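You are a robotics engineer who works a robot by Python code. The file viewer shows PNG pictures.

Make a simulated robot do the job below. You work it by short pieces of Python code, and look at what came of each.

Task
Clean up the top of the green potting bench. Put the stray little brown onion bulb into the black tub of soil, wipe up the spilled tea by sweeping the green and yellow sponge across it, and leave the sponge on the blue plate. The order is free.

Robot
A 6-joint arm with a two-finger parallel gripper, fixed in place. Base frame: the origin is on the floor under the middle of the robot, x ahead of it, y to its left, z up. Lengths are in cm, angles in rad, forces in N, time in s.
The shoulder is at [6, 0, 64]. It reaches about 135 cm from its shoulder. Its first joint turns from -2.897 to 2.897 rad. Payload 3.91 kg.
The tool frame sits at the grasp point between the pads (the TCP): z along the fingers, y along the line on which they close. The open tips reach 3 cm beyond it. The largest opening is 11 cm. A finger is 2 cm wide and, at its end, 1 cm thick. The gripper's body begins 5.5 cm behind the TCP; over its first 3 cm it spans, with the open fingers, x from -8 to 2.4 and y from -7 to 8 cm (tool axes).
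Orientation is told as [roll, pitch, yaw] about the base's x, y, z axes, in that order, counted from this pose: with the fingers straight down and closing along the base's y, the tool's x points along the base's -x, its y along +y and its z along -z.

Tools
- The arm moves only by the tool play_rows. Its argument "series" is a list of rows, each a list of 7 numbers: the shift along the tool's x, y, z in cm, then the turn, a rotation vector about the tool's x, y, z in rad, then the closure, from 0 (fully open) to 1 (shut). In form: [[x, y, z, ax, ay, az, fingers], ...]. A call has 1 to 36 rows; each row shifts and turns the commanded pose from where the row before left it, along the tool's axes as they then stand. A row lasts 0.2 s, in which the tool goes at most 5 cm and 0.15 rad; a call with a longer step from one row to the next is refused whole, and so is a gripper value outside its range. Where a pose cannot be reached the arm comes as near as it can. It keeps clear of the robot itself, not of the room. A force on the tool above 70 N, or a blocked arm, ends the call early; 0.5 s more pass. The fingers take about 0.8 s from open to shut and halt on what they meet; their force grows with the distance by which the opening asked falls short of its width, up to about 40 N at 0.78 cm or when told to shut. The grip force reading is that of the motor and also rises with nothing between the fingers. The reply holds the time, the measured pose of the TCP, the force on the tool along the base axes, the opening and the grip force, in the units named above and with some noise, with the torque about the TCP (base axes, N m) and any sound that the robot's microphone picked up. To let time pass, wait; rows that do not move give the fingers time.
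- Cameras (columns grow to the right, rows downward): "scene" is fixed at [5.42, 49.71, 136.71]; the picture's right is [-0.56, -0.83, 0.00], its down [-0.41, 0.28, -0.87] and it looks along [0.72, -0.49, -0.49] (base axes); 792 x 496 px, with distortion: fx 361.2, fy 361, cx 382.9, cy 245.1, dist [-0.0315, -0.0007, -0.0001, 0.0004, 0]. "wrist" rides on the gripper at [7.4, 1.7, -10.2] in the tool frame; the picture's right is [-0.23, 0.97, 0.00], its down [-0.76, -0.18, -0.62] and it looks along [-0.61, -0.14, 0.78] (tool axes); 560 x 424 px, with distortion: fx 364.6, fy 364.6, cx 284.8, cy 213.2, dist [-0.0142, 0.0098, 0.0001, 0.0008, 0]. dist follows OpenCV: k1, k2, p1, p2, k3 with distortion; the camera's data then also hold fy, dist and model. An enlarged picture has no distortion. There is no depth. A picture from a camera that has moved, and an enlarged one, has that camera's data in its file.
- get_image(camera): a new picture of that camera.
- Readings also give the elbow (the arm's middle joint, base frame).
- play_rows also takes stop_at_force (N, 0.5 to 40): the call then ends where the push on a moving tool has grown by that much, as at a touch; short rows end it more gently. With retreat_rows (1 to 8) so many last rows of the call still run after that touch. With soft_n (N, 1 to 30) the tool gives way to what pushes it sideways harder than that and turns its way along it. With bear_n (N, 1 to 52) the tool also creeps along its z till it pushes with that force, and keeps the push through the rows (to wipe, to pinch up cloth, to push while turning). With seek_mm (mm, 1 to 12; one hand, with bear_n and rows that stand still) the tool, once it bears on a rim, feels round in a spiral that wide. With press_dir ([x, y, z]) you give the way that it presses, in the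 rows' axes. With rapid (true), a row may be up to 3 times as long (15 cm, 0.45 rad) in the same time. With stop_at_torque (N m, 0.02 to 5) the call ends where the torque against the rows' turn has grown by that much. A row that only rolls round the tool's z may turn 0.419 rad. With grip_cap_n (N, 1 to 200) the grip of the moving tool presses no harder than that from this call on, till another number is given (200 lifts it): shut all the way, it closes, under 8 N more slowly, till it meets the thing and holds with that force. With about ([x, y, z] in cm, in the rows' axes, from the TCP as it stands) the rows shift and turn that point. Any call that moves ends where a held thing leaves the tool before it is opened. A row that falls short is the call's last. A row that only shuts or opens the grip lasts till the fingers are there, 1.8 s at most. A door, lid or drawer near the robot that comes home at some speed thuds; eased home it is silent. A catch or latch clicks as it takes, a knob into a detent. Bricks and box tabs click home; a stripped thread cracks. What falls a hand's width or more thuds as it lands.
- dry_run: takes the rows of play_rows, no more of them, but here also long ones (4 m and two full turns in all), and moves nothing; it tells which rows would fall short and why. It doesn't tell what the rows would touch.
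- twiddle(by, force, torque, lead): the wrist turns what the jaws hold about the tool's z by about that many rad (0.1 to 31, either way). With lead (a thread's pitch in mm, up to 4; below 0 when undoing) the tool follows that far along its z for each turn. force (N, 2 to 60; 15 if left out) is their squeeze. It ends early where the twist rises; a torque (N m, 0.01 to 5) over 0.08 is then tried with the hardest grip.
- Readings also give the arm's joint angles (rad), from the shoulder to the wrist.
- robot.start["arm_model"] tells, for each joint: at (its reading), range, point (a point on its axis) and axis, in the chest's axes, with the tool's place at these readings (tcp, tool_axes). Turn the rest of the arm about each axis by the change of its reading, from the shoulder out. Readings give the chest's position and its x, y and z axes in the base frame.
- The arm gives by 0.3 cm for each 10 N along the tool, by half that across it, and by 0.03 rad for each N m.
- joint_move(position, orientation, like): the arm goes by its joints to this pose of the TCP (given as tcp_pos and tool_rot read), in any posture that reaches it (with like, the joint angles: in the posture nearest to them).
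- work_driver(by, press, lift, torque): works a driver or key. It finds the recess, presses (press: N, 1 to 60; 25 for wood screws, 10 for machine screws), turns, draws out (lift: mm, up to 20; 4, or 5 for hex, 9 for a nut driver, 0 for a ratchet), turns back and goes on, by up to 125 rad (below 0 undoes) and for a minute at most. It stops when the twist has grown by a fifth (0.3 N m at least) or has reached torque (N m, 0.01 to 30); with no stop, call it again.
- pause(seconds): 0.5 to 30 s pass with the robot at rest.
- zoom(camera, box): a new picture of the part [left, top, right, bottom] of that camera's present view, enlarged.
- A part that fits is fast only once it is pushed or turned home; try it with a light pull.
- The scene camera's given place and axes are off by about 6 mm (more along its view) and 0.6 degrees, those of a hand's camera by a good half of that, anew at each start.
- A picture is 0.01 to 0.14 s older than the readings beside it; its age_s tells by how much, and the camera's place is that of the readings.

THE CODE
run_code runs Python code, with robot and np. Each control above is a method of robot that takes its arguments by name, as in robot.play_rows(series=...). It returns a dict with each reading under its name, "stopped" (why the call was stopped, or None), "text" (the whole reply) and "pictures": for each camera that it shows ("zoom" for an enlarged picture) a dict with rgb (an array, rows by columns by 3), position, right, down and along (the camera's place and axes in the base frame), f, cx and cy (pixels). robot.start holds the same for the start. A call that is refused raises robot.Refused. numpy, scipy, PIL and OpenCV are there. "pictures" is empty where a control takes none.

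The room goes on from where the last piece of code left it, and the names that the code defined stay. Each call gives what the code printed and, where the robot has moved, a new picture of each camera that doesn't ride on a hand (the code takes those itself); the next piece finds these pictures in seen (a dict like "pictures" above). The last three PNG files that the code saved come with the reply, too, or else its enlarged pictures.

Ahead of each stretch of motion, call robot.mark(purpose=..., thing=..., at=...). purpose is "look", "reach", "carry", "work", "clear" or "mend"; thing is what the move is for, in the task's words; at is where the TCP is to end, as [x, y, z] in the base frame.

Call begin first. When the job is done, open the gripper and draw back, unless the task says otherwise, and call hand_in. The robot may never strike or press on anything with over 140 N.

Request:
begin()

```text
The code runs in /workdir/runs/start0.
time: 0.0
tcp_pos: [55.04, 2.08, 116.41]
tool_rot: [0.001, 0.0, -0.001]
contact_force: [-0.8, 0.0, 0.2]
ft_torque: [-0.01, 0.0, 0.01]
gripper_width: 11.0
grasp_force: 0.1
joint angles: [-0.077, -0.152, 0.0, 1.557, -0.01, 1.735, 0.075]
elbow: [1.6, -0.26, 123.26]
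chest position: [6.15, -0.72, 64.1]
chest axes: [[1.0, -0.0002, -0.0022], [0.0002, 0.9999, 0.0122], [0.0022, -0.0122, 0.9999]]
at 0 s; pictures: scene
```

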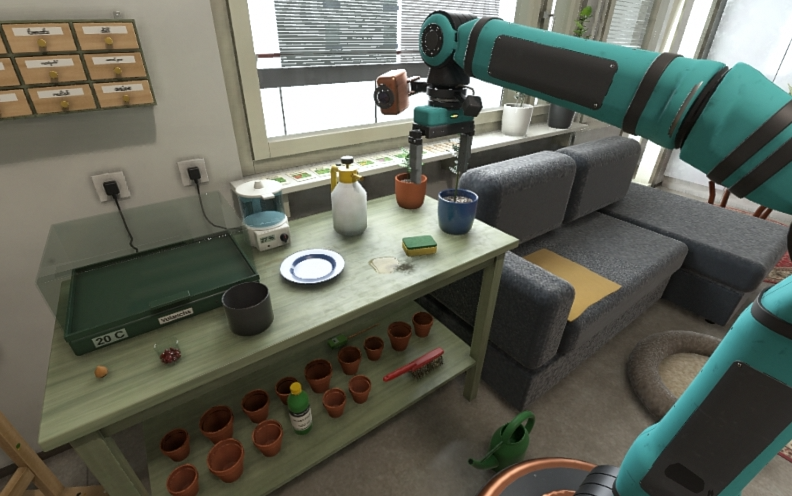

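```python
import cv2, numpy as np
from PIL import Image
print(robot.start.keys())
print(robot.start['arm_model'])
for k,v in robot.start['pictures']['scene'].items():
    if k!='rgb': print(k,v)
w=robot.get_image(camera='wrist')
print(w['text'])
for k,v in w['pictures']['wrist'].items():
    if k!='rgb': print(k,v)
W0=w['pictures']['wrist']
Image.fromarray(W0['rgb']).resize((1120,848)).save('w0.png')
z1=robot.zoom(camera='scene',box=[60,260,300,410])['pictures']['zoom']
z2=robot.zoom(camera='scene',box=[260,190,500,340])['pictures']['zoom']
Image.fromarray(z1['rgb']).save('z1.png');Image.fromarray(z2['rgb']).save('z2.png')
for k,v in z1.items():
    print(k,v if k!='rgb' else v.shape)
```

```text
dict_keys(['stopped', 'text', 'time', 'tcp_pos', 'tool_rot', 'contact_force', 'ft_torque', 'gripper_width', 'grasp_force', 'joint angles', 'elbow', 'chest position', 'chest axes', 'pictures', 'arm_model'])
{'at': [-0.0761, -0.15184, 0.0, 1.55648, -0.01134, 1.73573, 0.07435], 'range': [[-2.86234, 2.86234], [-1.46608, 2.05949], [0.0, 0.0], [0.03491, 2.56563], [-2.86234, 2.86234], [-2.00713, 2.00713], [-3.00197, 3.00197]], 'point': [[-0.11, 0.6, -15.14], [-0.14, 0.78, -0.14], [-2.86, 0.79, 17.43], [-4.66, 1.17, 59.15], [11.78, 2.52, 66.62], [48.36, 5.38, 72.83], [48.39, 5.22, 65.83]], 'axis': [[0.0022, -0.0122, -0.9999], [-0.076, 0.997, -0.0124], [0.0, 0.0, 0.0], [-0.076, 0.997, -0.0124], [0.983, 0.077, 0.1667], [-0.0741, 0.997, -0.0235], [0.0044, -0.0233, -0.9997]], 'slides': [False, False, False, False, False, False, False], 'tcp': [48.45, 4.91, 52.33], 'tool_axes': [[-1.0, 0.0001, -0.0044], [0.0002, 0.9997, -0.0233], [0.0044, -0.0233, -0.9997]]}
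position [  5.42  49.71 136.71]
right [-0.5607 -0.828   0.    ]
down [-0.4087  0.2768 -0.8697]
along [ 0.7201 -0.4877 -0.4936]
f 361.2
cx 382.9
cy 245.1
fy 361.0
dist [-0.0315 -0.0007 -0.0001  0.0004  0.    ]
model radial
age_s 0.034
taken
position [ 47.69   3.76 126.63]
right [0.2268 0.974  0.002 ]
down [ 0.761  -0.1785  0.6237]
along [ 0.6079 -0.1399 -0.7816]
f 364.6
cx 284.8
cy 213.2
fy 364.6
dist [-0.0142  0.0098  0.0001  0.0008  0.    ]
model radial
age_s 0.025
position [  5.42  49.71 136.71]
right [-0.5607 -0.828   0.    ]
down [-0.4087  0.2768 -0.8697]
along [ 0.7201 -0.4877 -0.4936]
f 1135.1
cx 1052.8
cy -43.5
age_s 0.034
rgb (498, 792, 3)
at 0 s; pictures: w0.png, z1.png, z2.png
```

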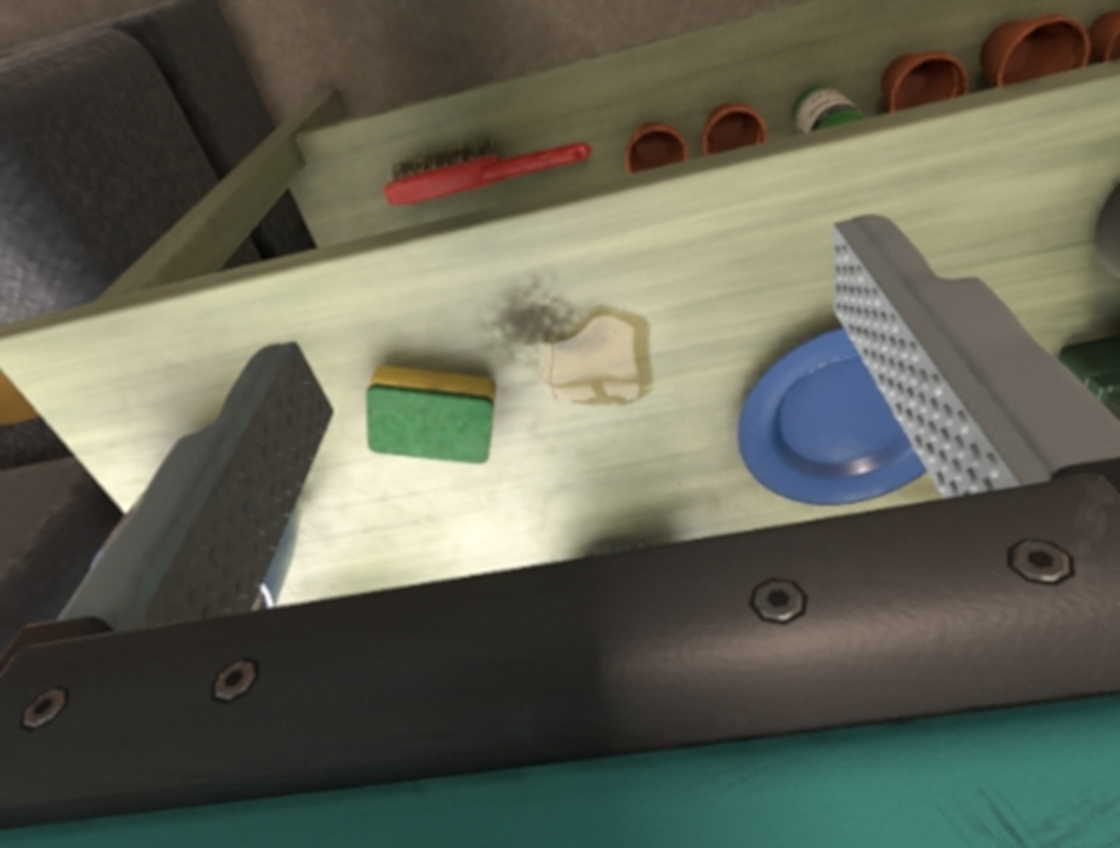

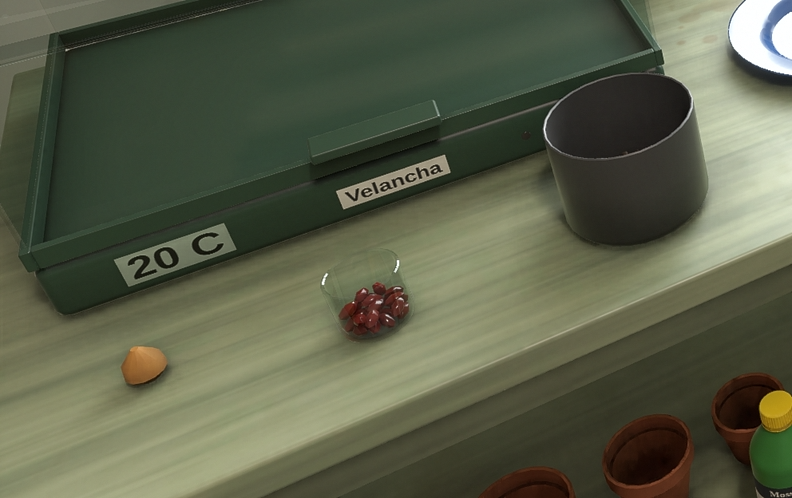

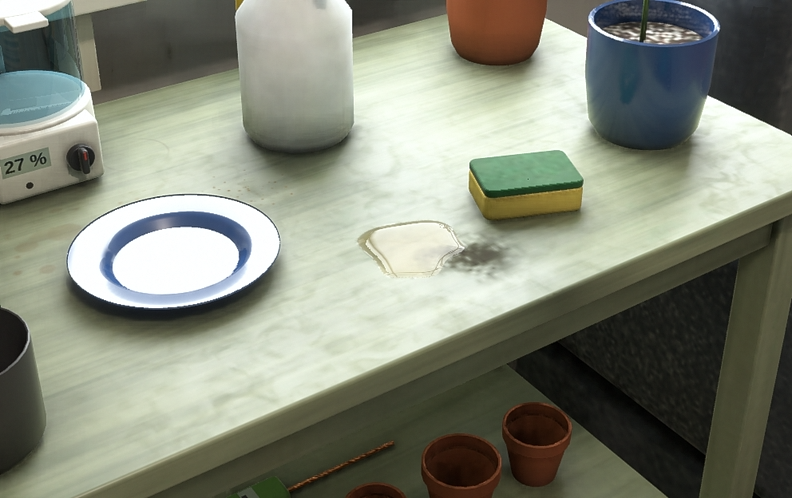

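```python
def Z(cam,box,name):
    p=robot.zoom(camera=cam,box=box)['pictures']['zoom']
    Image.fromarray(p['rgb']).save(name+'.png'); print(name,p['rgb'].shape)
    return p
zs=Z('scene',[355,222,450,282],'zs')
zw=Z('wrist',[170,120,340,250],'zw')
zb=Z('scene',[70,350,135,392],'zb')
```

```text
zs (498, 792, 3)
zw (420, 560, 3)
zb (498, 792, 3)
at 0 s; pictures: zs.png, zw.png, zb.png
```

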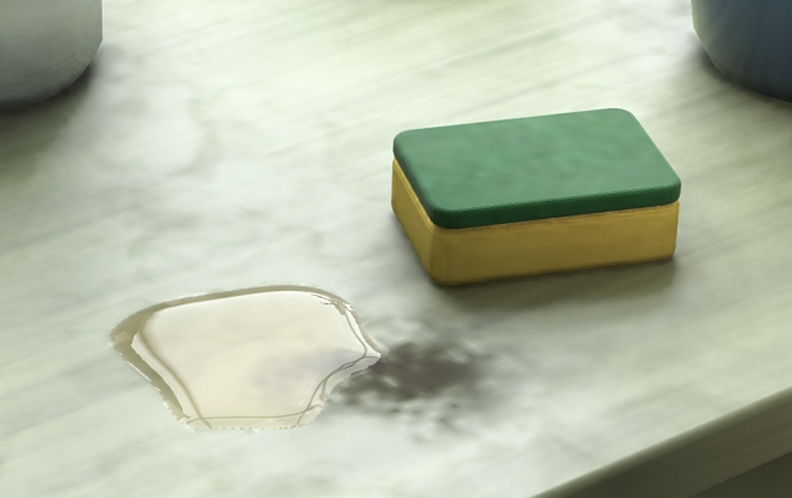

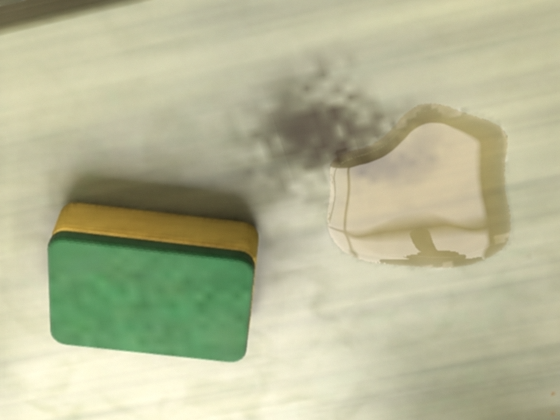

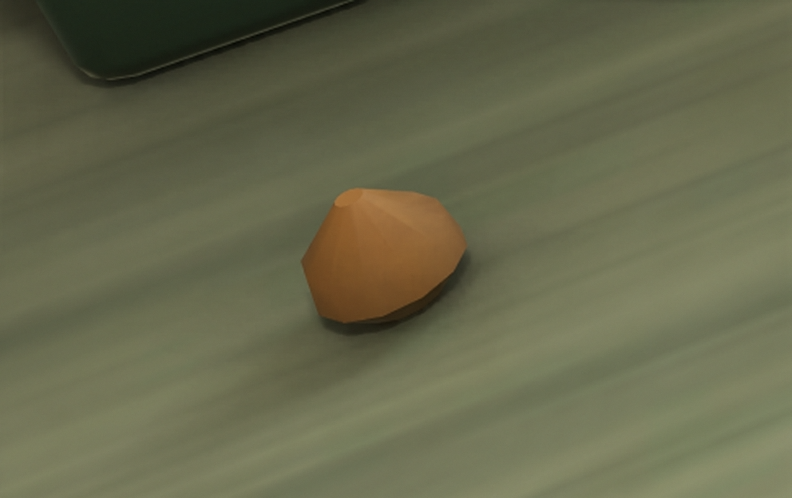

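```python
def ray(p,u,v):
    f=p['f'];fy=p.get('fy',f)
    if 'dist' in p and p['dist'] is not None:
        K=np.array([[f,0,p['cx']],[0,fy,p['cy']],[0,0,1]])
        x,y=cv2.undistortPoints(np.array([[[u,v]]],float),K,np.array(p['dist'],float))[0,0]
    else: x,y=(u-p['cx'])/f,(v-p['cy'])/fy
    d=x*np.array(p['right'])+y*np.array(p['down'])+np.array(p['along'])
    return np.array(p['position'],float),d/np.linalg.norm(d)
def tri(*obs):
    A=np.zeros((3,3));b=np.zeros(3);rs=[ray(*o) for o in obs]
    for o,d in rs:
        M=np.eye(3)-np.outer(d,d);A+=M;b+=M@o
    X=np.linalg.solve(A,b)
    return X.round(2),[round(float(np.linalg.norm(np.cross(X-o,d))),2) for o,d in rs]
def onz(p,u,v,z):
    o,d=ray(p,u,v);return (o+d*(z-o[2])/d[2]).round(2)
def proj(p,X):
    X=np.array(X,float)-np.array(p['position']);c=np.array([X@p['right'],X@p['down'],X@p['along']]);x,y=c[0]/c[2],c[1]/c[2]
    if 'dist' in p:
        k1,k2,p1,p2,k3=p['dist'];r=x*x+y*y;s=1+k1*r+k2*r*r
        x,y=x*s+2*p1*x*y+p2*(r+2*x*x),y*s+p1*(r+2*y*y)+2*p2*x*y
    return np.array([p['cx']+p['f']*x,p['cy']+p.get('fy',p['f'])*y])
for a,b in [((390,133),(245,363)),((628,106),(50,342)),((684,185),(48,236)),((435,213),(257,256)),((381,355),(332,165)),((110,340),(505,250)),((305,427),(425,104)),((440,285),(259,225)),((675,258),(66,203))]:
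    print(tri((zs,*a),(zw,*b)))
S0=robot.start['pictures']['scene']
print('corner',tri((S0,519,241),(W0,-4,169)))
```

```text
(array([ 84.62, -11.36,  82.49]), [0.23, 0.23])
(array([ 81.01, -20.2 ,  82.63]), [0.3, 0.3])
(array([ 74.88, -17.63,  82.84]), [0.31, 0.31])
(array([78.14, -8.66, 82.92]), [0.33, 0.33])
(array([76.17, -4.76, 79.38]), [0.21, 0.21])
(array([83.21,  2.29, 78.87]), [0.09, 0.09])
(array([73.93,  0.15, 79.44]), [0.19, 0.19])
(array([78.42, -9.04, 79.71]), [0.16, 0.16])
(array([ 75.2 , -17.68,  79.57]), [0.23, 0.23])
corner (array([ 65.98, -45.27,  79.57]), [0.01, 0.01])
at 0 s; pictures: none, as the robot has not moved
```

```python
ZT=79.5
print('bulb',onz(zb,385,265,ZT+1.2), onz(zb,302,263,ZT+1.2),onz(zb,467,245,ZT+1.2))
print('tub bottom',[onz(z1,*q,ZT) for q in [(570,230),(620,246),(680,228),(707,190)]])
for h in (8,9,10,11):
    P=np.array([onz(z1,*q,ZT+h)[:2] for q in [(544,128),(560,152),(600,159),(650,147),(685,122),(694,100),(675,78),(640,73),(590,84),(555,106)]])
    A=np.c_[2*P,np.ones(len(P))];s=np.linalg.lstsq(A,(P**2).sum(1),rcond=None)[0];print(h,s[:2],np.sqrt(s[2]+s[0]**2+s[1]**2))
print('glass',onz(z1,378,322,ZT))
print('prop',onz(z1,62,315,ZT),onz(z1,545,155,ZT))
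print('bench',onz(S0,39,447,ZT),onz(S0,519,241,ZT))
def top(p,z,x0=55,x1=125,y0=-50,y1=90,s=8):
    xs=np.arange(x1,x0,-1/s);ys=np.arange(y1,y0,-1/s)
    X,Y=np.meshgrid(xs,ys,indexing='ij')
    P=np.stack([X,Y,np.full_like(X,z)],-1)
    uv=proj(p,P.reshape(-1,3)).reshape(2,*X.shape).astype(np.float32)
    im=cv2.remap(np.ascontiguousarray(p['rgb']),uv[0],uv[1],cv2.INTER_CUBIC)
    st=10 if s<15 else 5
    for x in range(int(np.ceil(x0/st)*st),int(x1),st):
        r=int((x1-x)*s);im[r,::4]=(255,0,0);cv2.putText(im,str(x),(2,r-2),0,.45,(255,0,0))
    for y in range(int(np.ceil(y0/st)*st),int(y1),st):
        c=min(int((y1-y)*s),im.shape[1]-1);im[::4,c]=(255,0,0);cv2.putText(im,str(y),(c+2,12),0,.45,(255,0,0))
    return im
Image.fromarray(top(S0,ZT,x0=56)).save('t1.png')
Image.fromarray(top(W0,ZT,66,106,-28,32,18)).save('t2.png')
Image.fromarray(top(z2,ZT,66,106,-28,32,18)).save('t3.png')
```

```text
bulb [76.1  68.78 80.7 ] [76.96 69.97 80.7 ] [75.83 67.61 80.7 ]
tub bottom [array([75.4 , 44.11, 79.5 ]), array([71.77, 41.6 , 79.5 ]), array([71.18, 37.52, 79.5 ]), array([74.06, 34.52, 79.5 ])]
8 [75.73764423 38.98688408] 4.969956872481676
9 [74.30806999 39.20234921] 4.86974689466086
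10 [72.87787373 39.42242368] 4.7655626952648715
11 [71.44808274 39.63845773] 4.66456142685537
glass [73.59 56.64 79.5 ]
prop [85.88 73.72 79.5 ] [85.12 43.61 79.5 ]
bench [64.75 78.22 79.5 ] [ 66.05 -45.4   79.5 ]
at 0 s; pictures: t1.png, t2.png, t3.png
```

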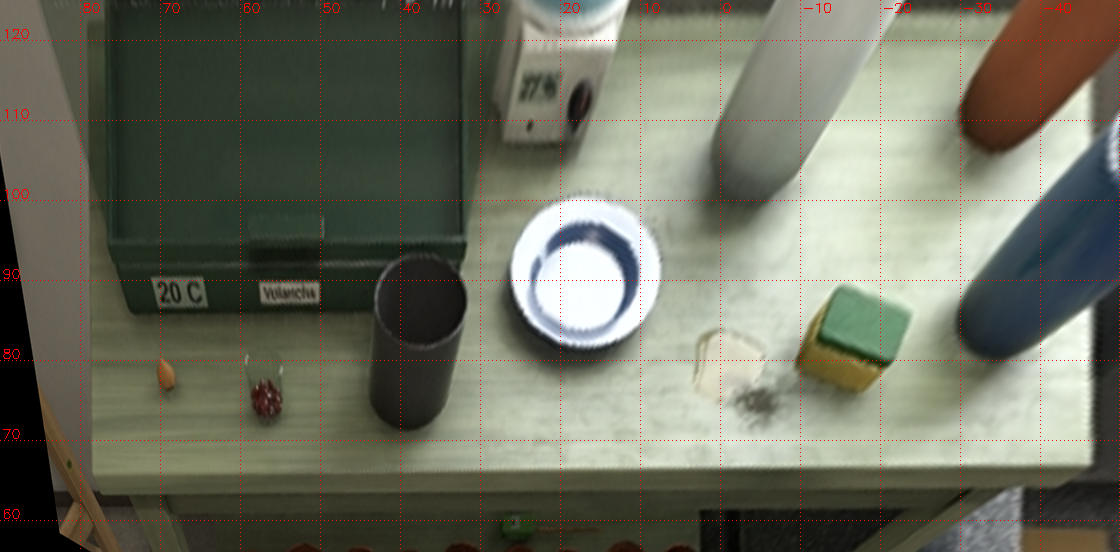

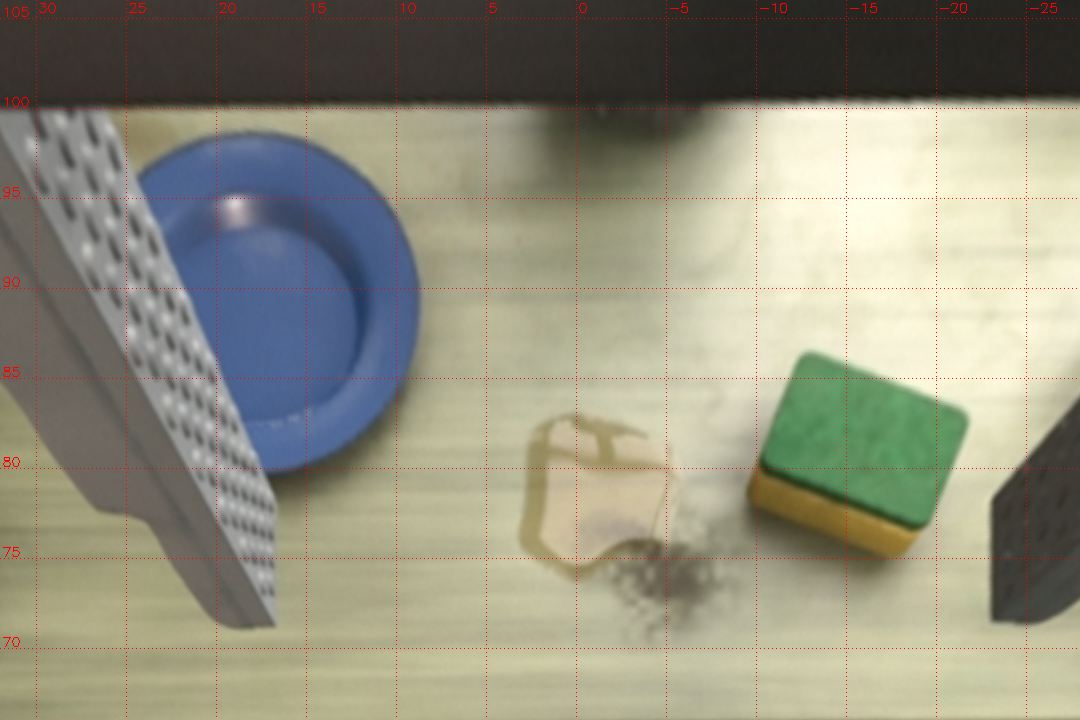

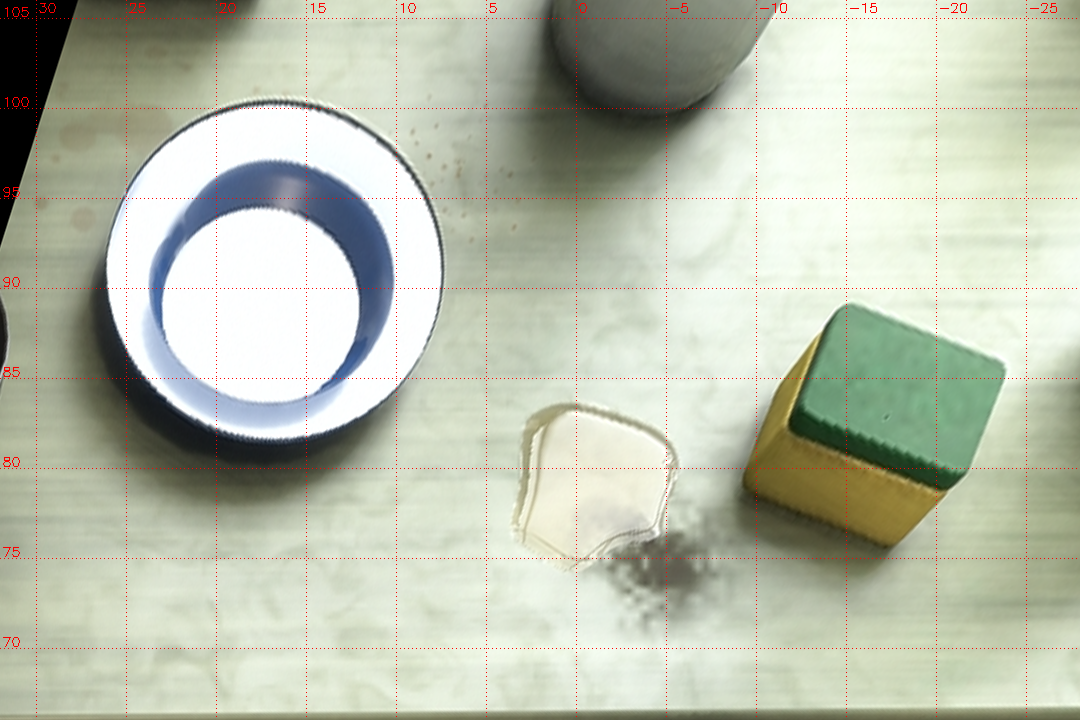

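```python
zg=Z('scene',[330,0,570,200],'zg')
zp=Z('scene',[20,170,300,400],'zp')
zt=Z('scene',[205,270,295,340],'zt')
print(proj(zg,W0['position']),proj(zg,[55.04,2.08,116.41]),proj(zg,[55.04,2.08,121.9]),proj(zg,[63,2.08,121.9]),proj(zg,[55,2.08,137]))
```

```text
zg (498, 792, 3)
zp (498, 792, 3)
zt (498, 792, 3)
[446.03629859 286.63365773] [376.43895745 407.08261021] [382.45149999 335.98760369] [316.14105999 318.12506758] [402.26386577 106.65298125]
at 0 s; pictures: zg.png, zp.png, zt.png
```

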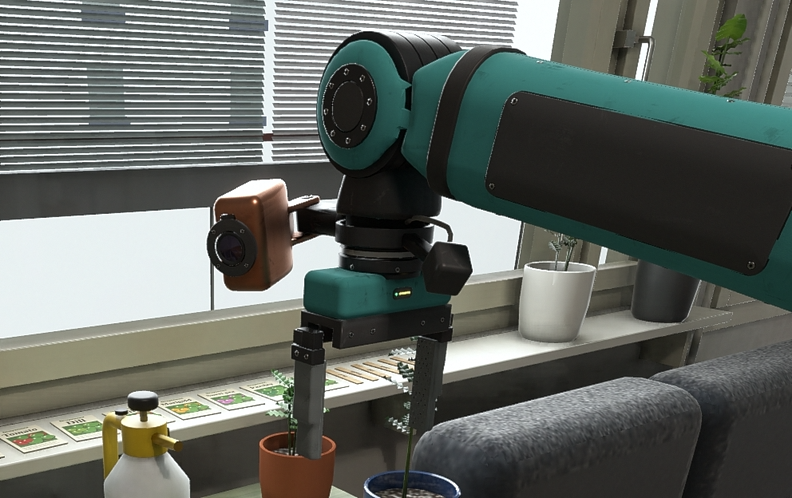

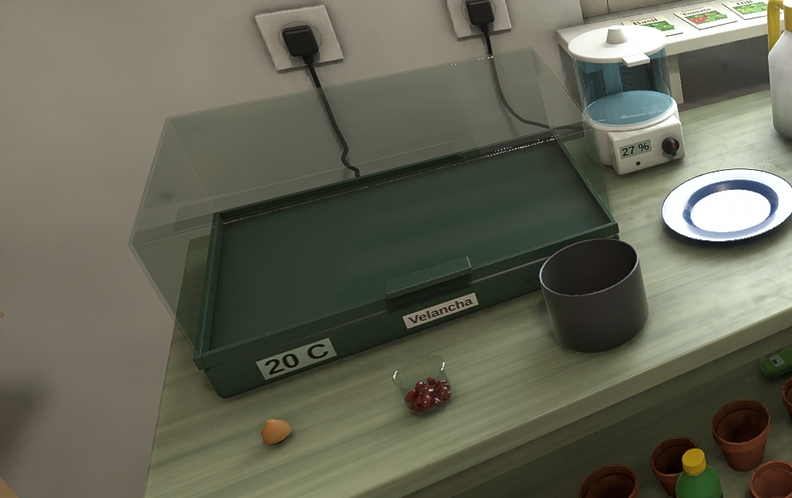

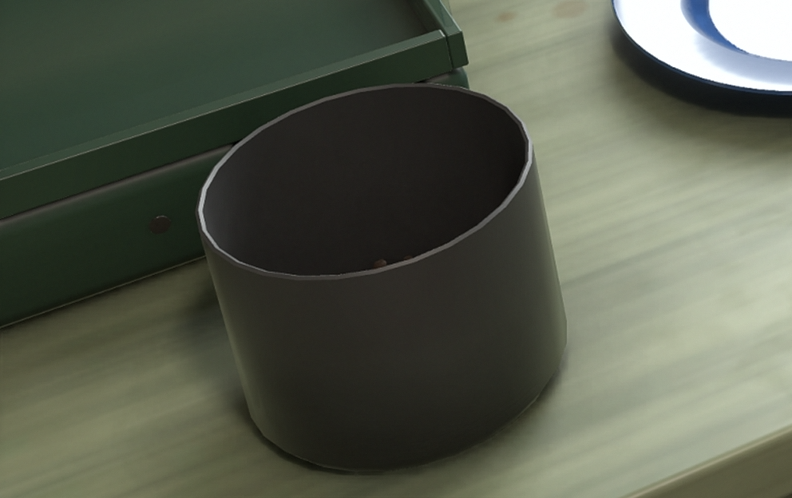

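```python
from scipy.spatial.transform import Rotation as Rot, Slerp
from scipy.interpolate import CubicSpline, PchipInterpolator
R0=np.diag([-1.,1,-1])
def RR(rpy): return Rot.from_euler('xyz',rpy).as_matrix()@R0
last=robot.start
def show(r):
    print({k:r[k] for k in ['stopped','time','tcp_pos','tool_rot','contact_force','ft_torque','gripper_width','grasp_force']})
def rows_from(poses,p0=None,Rs=None):
    p=np.array(last['tcp_pos'],float) if p0 is None else np.array(p0,float)
    R=RR(last['tool_rot']) if Rs is None else Rs
    rows=[]
    for q,Q,g in poses:
        rows.append([*(R.T@(np.array(q)-p)),*Rot.from_matrix(R.T@Q).as_rotvec(),g]);p,R=np.array(q),Q
    return [[float(x) for x in r] for r in rows]
def path(wps,rpy,g0,g1=None,vmax=4.2,wmax=0.135,nmin=3):
    g1=g0 if g1 is None else g1
    P=np.array([last['tcp_pos']]+list(wps),float)
    d=np.r_[0,np.cumsum(np.linalg.norm(np.diff(P,axis=0),axis=1))]
    sp=PchipInterpolator(d,P) if len(P)>2 else (lambda t: P[0]+np.outer(t/d[-1],P[1]-P[0]))
    tt=np.linspace(0,d[-1],400);PP=sp(tt);L=np.r_[0,np.cumsum(np.linalg.norm(np.diff(PP,axis=0),axis=1))]
    Ra,Rb=RR(last['tool_rot']),RR(rpy);ang=Rot.from_matrix(Ra.T@Rb).magnitude()
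    sl=Slerp([0,1],Rot.from_matrix([Ra,Rb]))
    for n in range(nmin,37):
        k=np.arange(n)+.5;v=np.minimum(1,np.minimum(k,n-k)/2.5);s=np.cumsum(v)/v.sum();m=(v/v.sum()).max()
        if m*L[-1]<=vmax and m*ang<=wmax:break
    s=np.clip(s,0,1)
    return [(np.array([np.interp(a*L[-1],L,PP[:,i]) for i in range(3)]),sl(a).as_matrix(),g0+(g1-g0)*a) for a in s]
def play(poses,**kw):
    global last
    last=robot.play_rows(series=rows_from(poses),**kw);show(last);return last
def raw(rows,**kw):
    global last
    last=robot.play_rows(series=rows,**kw);show(last);return last
def wr(name):
    p=robot.get_image(camera='wrist')['pictures']['wrist']
    Image.fromarray(p['rgb']).resize((1120,848),Image.BICUBIC).save(name+'.png');return p
ps=path([[74,-10.5,101],[79.7,-14.4,91]],[0,0,np.radians(69)],0,0.1)
print(len(ps));d=robot.dry_run(series=rows_from(ps));print(d['text'])
```

```text
12
every row is in reach
at 0 s; pictures: scene
```

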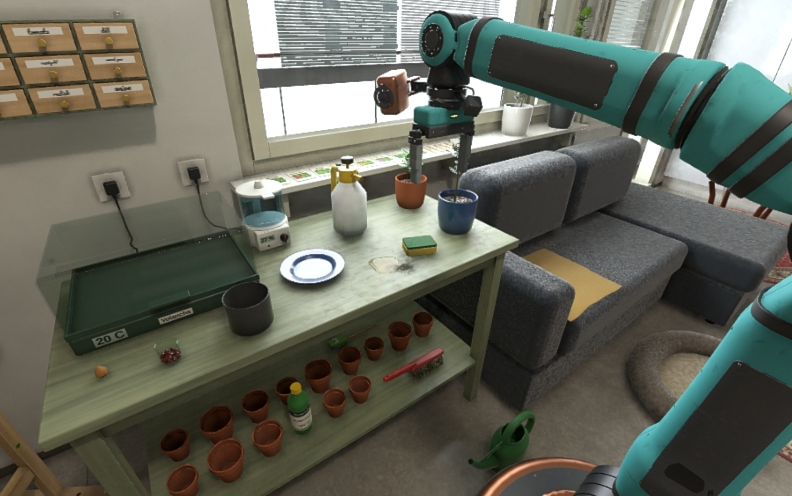

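```python
robot.mark(purpose='reach',thing='green and yellow sponge',at=[79.7,-14.4,83.7])
play(ps)
W1=wr('w1')
Image.fromarray(top(W1,82.7,68,92,-27,-2,36)).save('t1.png')
```

```text
{'stopped': None, 'time': 3.6, 'tcp_pos': [79.68, -14.37, 91.02], 'tool_rot': [0.001, 0.0, 1.202], 'contact_force': [0.5, -0.7, 0.2], 'ft_torque': [-0.04, -0.02, 0.01], 'gripper_width': 10.0, 'grasp_force': 0.1}
at 4 s; pictures: scene, w1.png, t1.png
```

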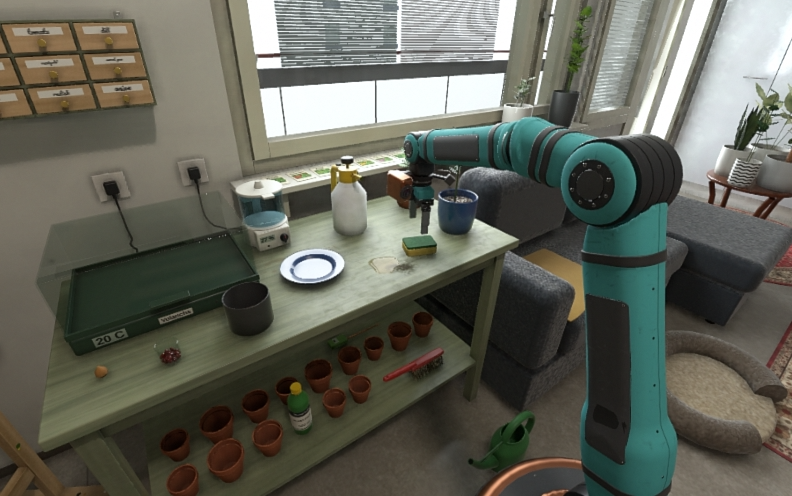

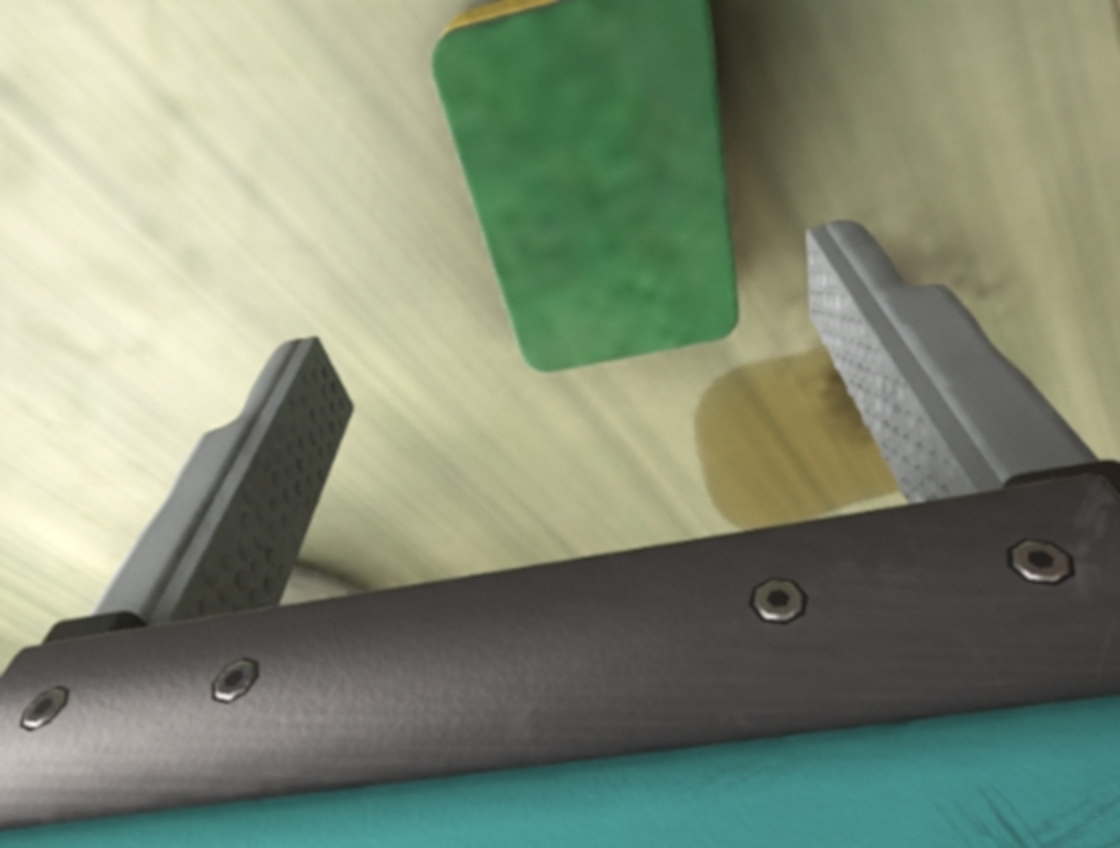

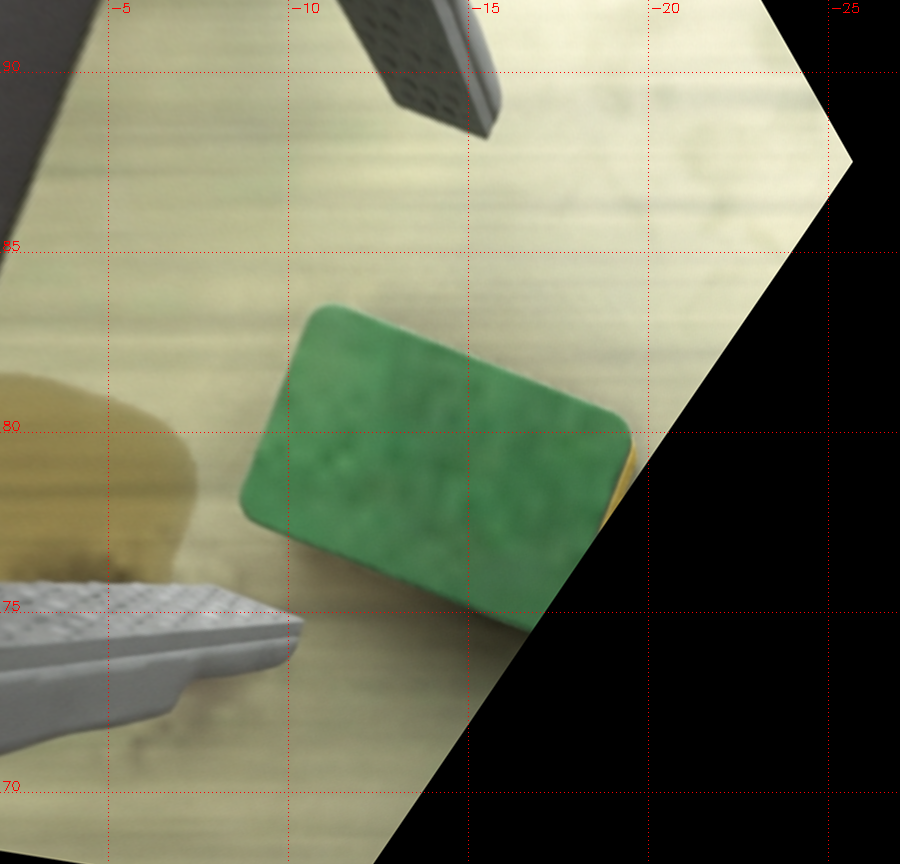

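```python
for a,b,c in [((390,133),(245,363),(529,377)),((628,106),(50,342),(426,42)),((435,213),(257,256),(740,333))]:
    c=(c[0]/2-.25,c[1]/2-.25)
    print(tri((zw,*b),(W1,*c)),tri((zs,*a),(W1,*c)),tri((zs,*a),(zw,*b),(W1,*c)))
# finger tips as check of the hand camera
R=RR(last['tool_rot']);p=np.array(last['tcp_pos'])
for t in [(1,5,3),(-1,5,3),(1,-5,3),(-1,-5,3)]:
    print(t,proj(W1,p+R@np.array(t))*2)
Image.fromarray(top(W0,82.7,68,92,-27,-2,36)).save('t2.png')
```

```text
(array([ 83.5 , -11.13,  83.48]), [0.05, 0.05]) (array([ 83.88, -10.75,  82.98]), [0.21, 0.21]) (array([ 83.84, -10.94,  83.09]), [0.34, 0.3, 0.2])
(array([ 79.93, -19.72,  83.76]), [0.03, 0.03]) (array([ 80.31, -19.5 ,  83.15]), [0.26, 0.26]) (array([ 80.26, -19.66,  83.27]), [0.4, 0.32, 0.18])
(array([77.66, -8.77, 83.14]), [0.02, 0.02]) (array([77.92, -8.46, 83.05]), [0.33, 0.33]) (array([77.86, -8.59, 83.07]), [0.45, 0.24, 0.23])
(1, 5, 3) [819.90187722 212.86616746]
(-1, 5, 3) [821.89079182 303.91604241]
(1, -5, 3) [330.83375675 318.1547493 ]
(-1, -5, 3) [368.45247301 393.63989097]
at 4 s; pictures: t2.png
```

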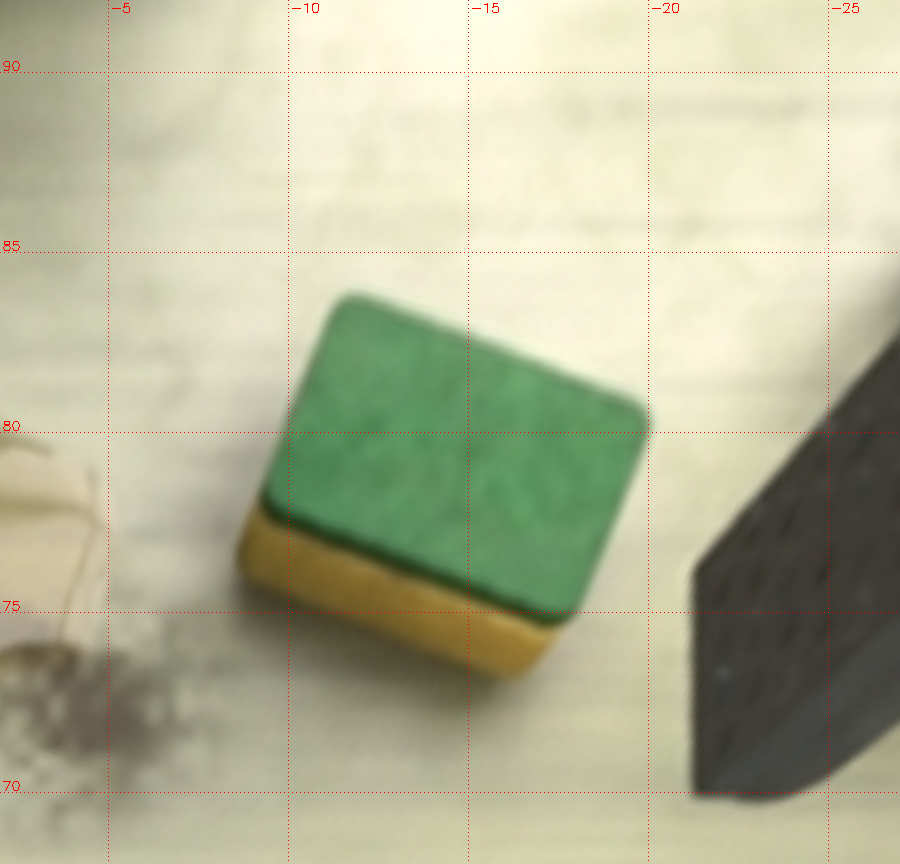

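```python
def fix(p):
    q=dict(p);q['position']=np.array(p['position'])+0.25*np.array(p['right'])-0.27*np.array(p['down']);return q
robot.mark(purpose='reach',thing='green and yellow sponge',at=[78.7,-14.3,84.15])
ps=path([[78.7,-14.3,84.15]],[0,0,np.radians(69)],0.1,nmin=5)
ps.append((ps[-1][0],ps[-1][1],1.0))
play(ps,grip_cap_n=25)
print(last['text'])
W2=wr('w2');z=Z('scene',[355,195,465,285],'z')
```

```text
{'stopped': None, 'time': 8.8, 'tcp_pos': [78.64, -14.14, 84.43], 'tool_rot': [-0.001, 0.0, 1.206], 'contact_force': [-0.2, 0.3, 4.7], 'ft_torque': [-0.03, -0.01, 0.03], 'gripper_width': 2.44, 'grasp_force': 18.7}
time: 8.8
tcp_pos: [78.64, -14.14, 84.43]
tool_rot: [-0.001, 0.0, 1.206]
contact_force: [-0.2, 0.3, 4.7]
ft_torque: [-0.03, -0.01, 0.03]
gripper_width: 2.44
grasp_force: 18.7
joint angles: [0.176, 0.272, 0.0, 1.653, -0.016, 1.208, -1.379]
elbow: [26.17, -3.52, 119.64]
joints allow a turn about the tool's z of: [4.363, -1.571]
chest position: [6.28, -0.76, 64.22]
chest axes: [[1.0, 0.0, -0.0039], [0.0, 0.9999, 0.0128], [0.0039, -0.0128, 0.9999]]
z (498, 792, 3)
at 9 s; pictures: scene, w2.png, z.png
```

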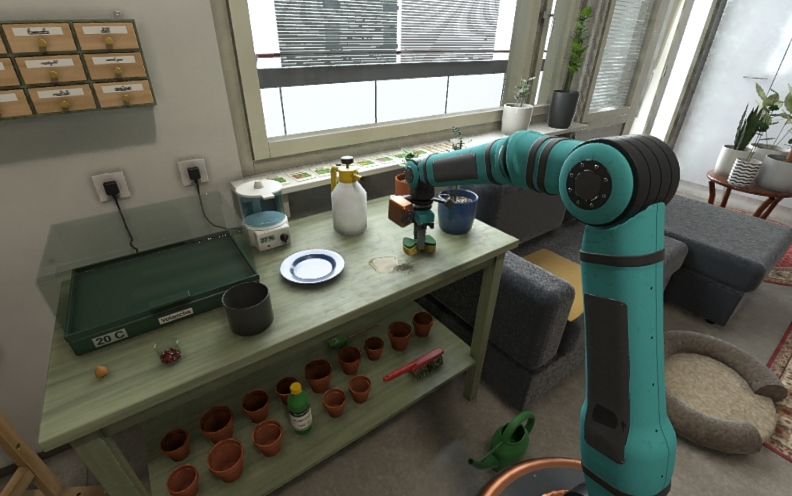

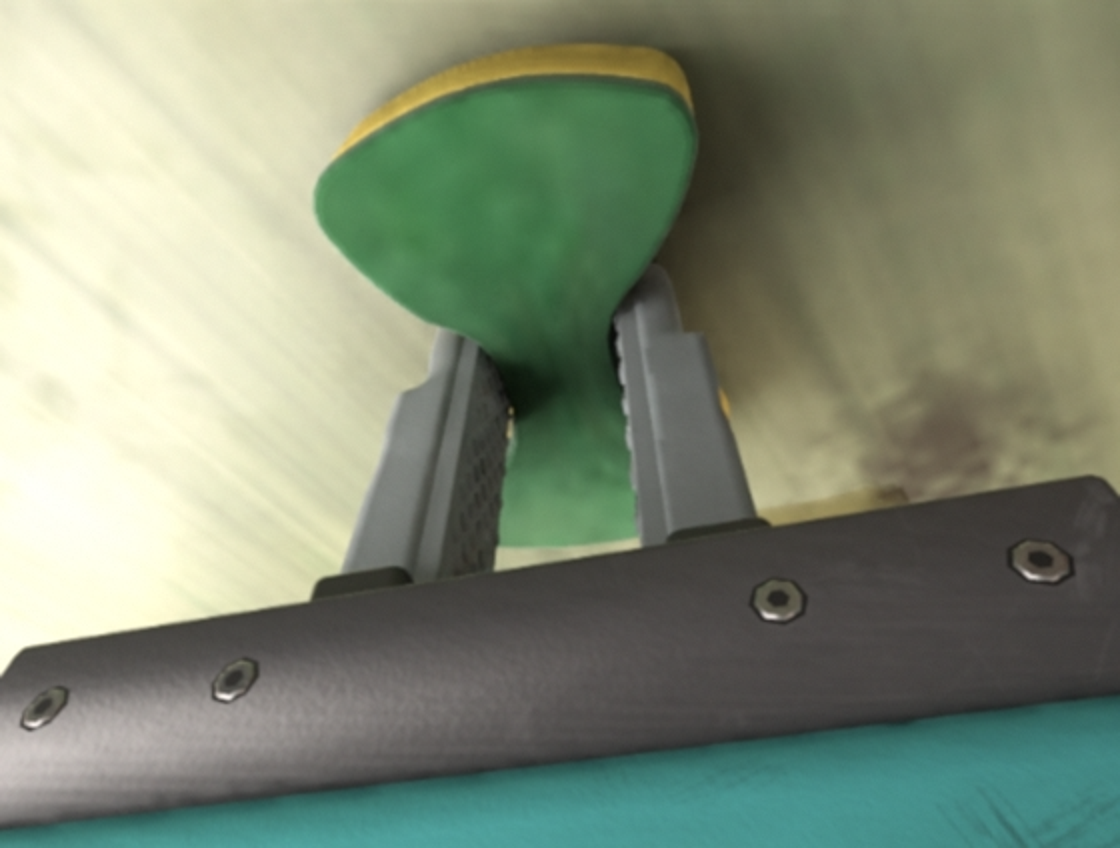

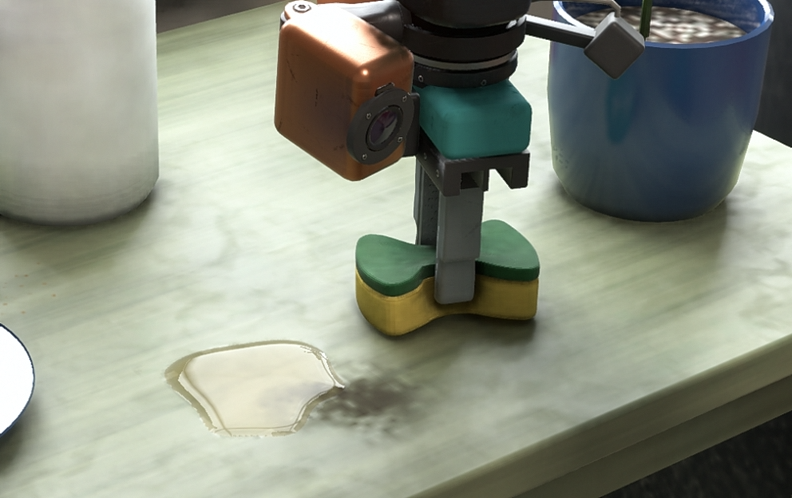

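```python
G=0.58
robot.mark(purpose='carry',thing='green and yellow sponge',at=[79.8,-10.3,84.7])
ps=path([[78.9,-13.4,86.0],[79.6,-11.0,86.0],[79.8,-10.3,84.8]],[0,0,0],G)
n=len(ps);print(n)
ps=[(p,R,max(G,0.76-0.05*(i+1))) for i,(p,R,g) in enumerate(ps)]
play(ps)
W3=wr('w3');z=Z('scene',[345,195,455,285],'z')
```

```text
12
{'stopped': None, 'time': 11.6, 'tcp_pos': [79.68, -10.24, 84.52], 'tool_rot': [0.004, 0.001, -0.001], 'contact_force': [-0.4, -0.6, 0.5], 'ft_torque': [0.01, -0.01, 0.0], 'gripper_width': 4.46, 'grasp_force': 6.1}
z (498, 792, 3)
at 12 s; pictures: scene, w3.png, z.png
```

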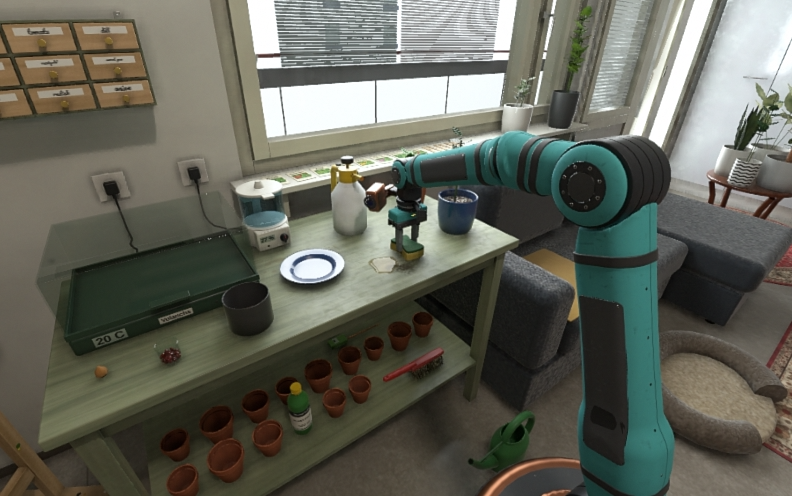

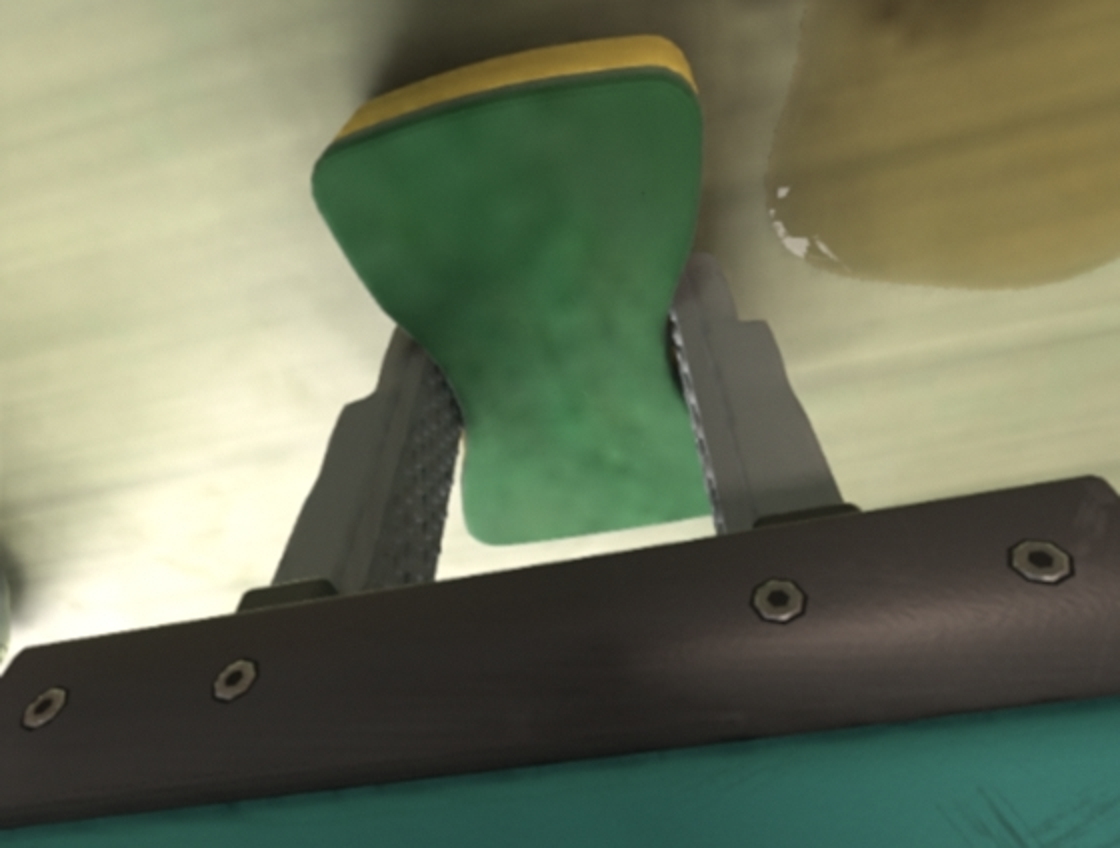

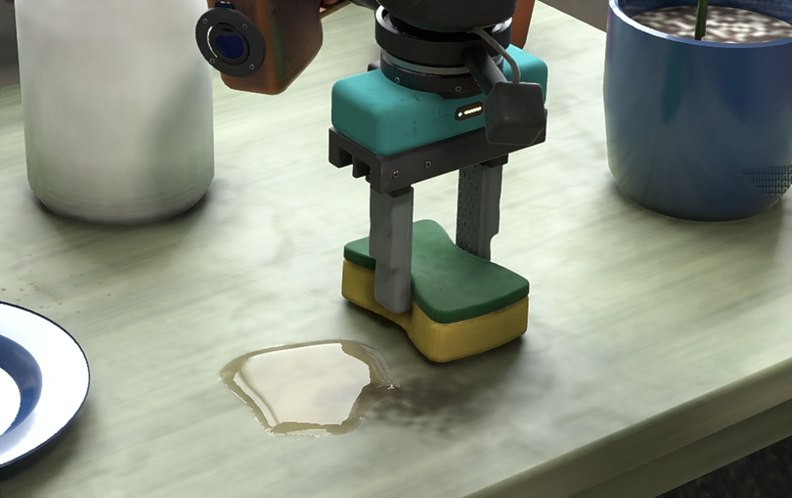

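```python
ZT=80.0
a=top(fix(W3),ZT,66,92,-16,14,20);b=top(fix(W0),ZT,66,92,-16,14,20)
Image.fromarray(np.hstack([a,b])).save('t1.png')
```

```text
at 12 s; pictures: t1.png
```

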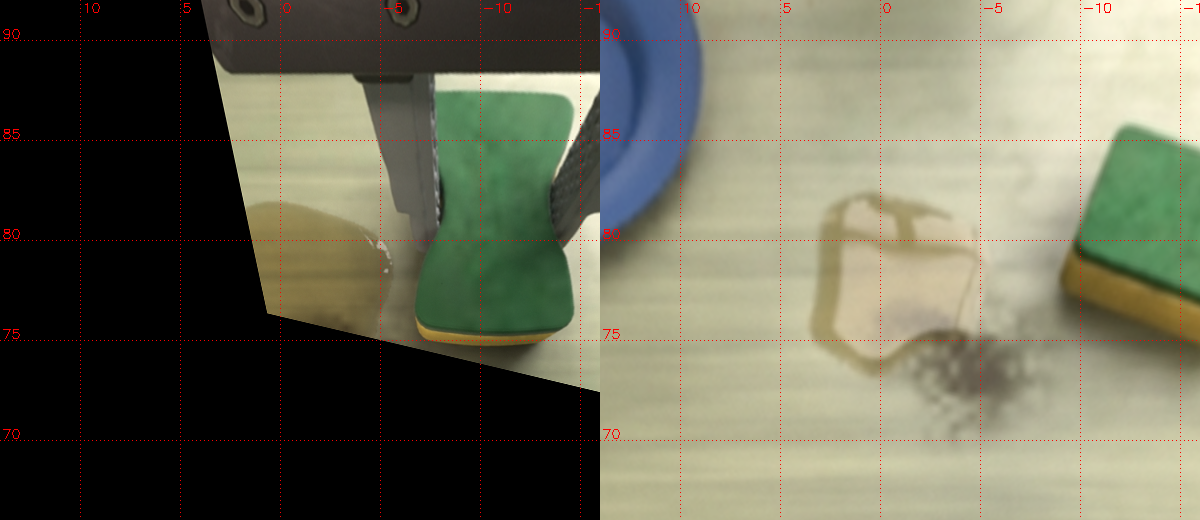

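```python
robot.mark(purpose='work',thing='spilled tea',at=[78.3,5.0,84.2])
z0=last['tcp_pos'][2]
ps=path([[78.9,-6.5,z0],[78.5,-1,z0],[78.3,5.0,z0]],[0,0,0],G,vmax=0.7)
rows=[[0,0,0.15,0,0,0,G],[0,0,0.1,0,0,0,G],[0,0,0,0,0,0,G]]+rows_from(ps)
print(len(rows))
raw(rows,bear_n=4);print(last['text'])
W4=wr('w4');z=Z('scene',[330,205,440,295],'z')
```

```text
28
{'stopped': None, 'time': 17.6, 'tcp_pos': [78.21, 4.84, 83.96], 'tool_rot': [-0.003, 0.001, 0.001], 'contact_force': [-0.2, -2.7, 5.3], 'ft_torque': [-0.11, -0.01, 0.0], 'gripper_width': 4.49, 'grasp_force': 6.2}
time: 17.6
tcp_pos: [78.21, 4.84, 83.96]
tool_rot: [-0.003, 0.001, 0.001]
contact_force: [-0.2, -2.7, 5.3]
ft_torque: [-0.11, -0.01, 0.0]
gripper_width: 4.49
grasp_force: 6.2
joint angles: [-0.086, 0.257, 0.0, 1.689, -0.017, 1.196, 0.091]
elbow: [25.18, 1.87, 120.18]
joints allow a turn about the tool's z of: [2.793, -2.967]
chest position: [6.28, -0.72, 64.22]
chest axes: [[1.0, 0.0, -0.0039], [0.0, 0.9999, 0.0123], [0.0039, -0.0123, 0.9999]]
z (498, 792, 3)
at 18 s; pictures: scene, w4.png, z.png
```

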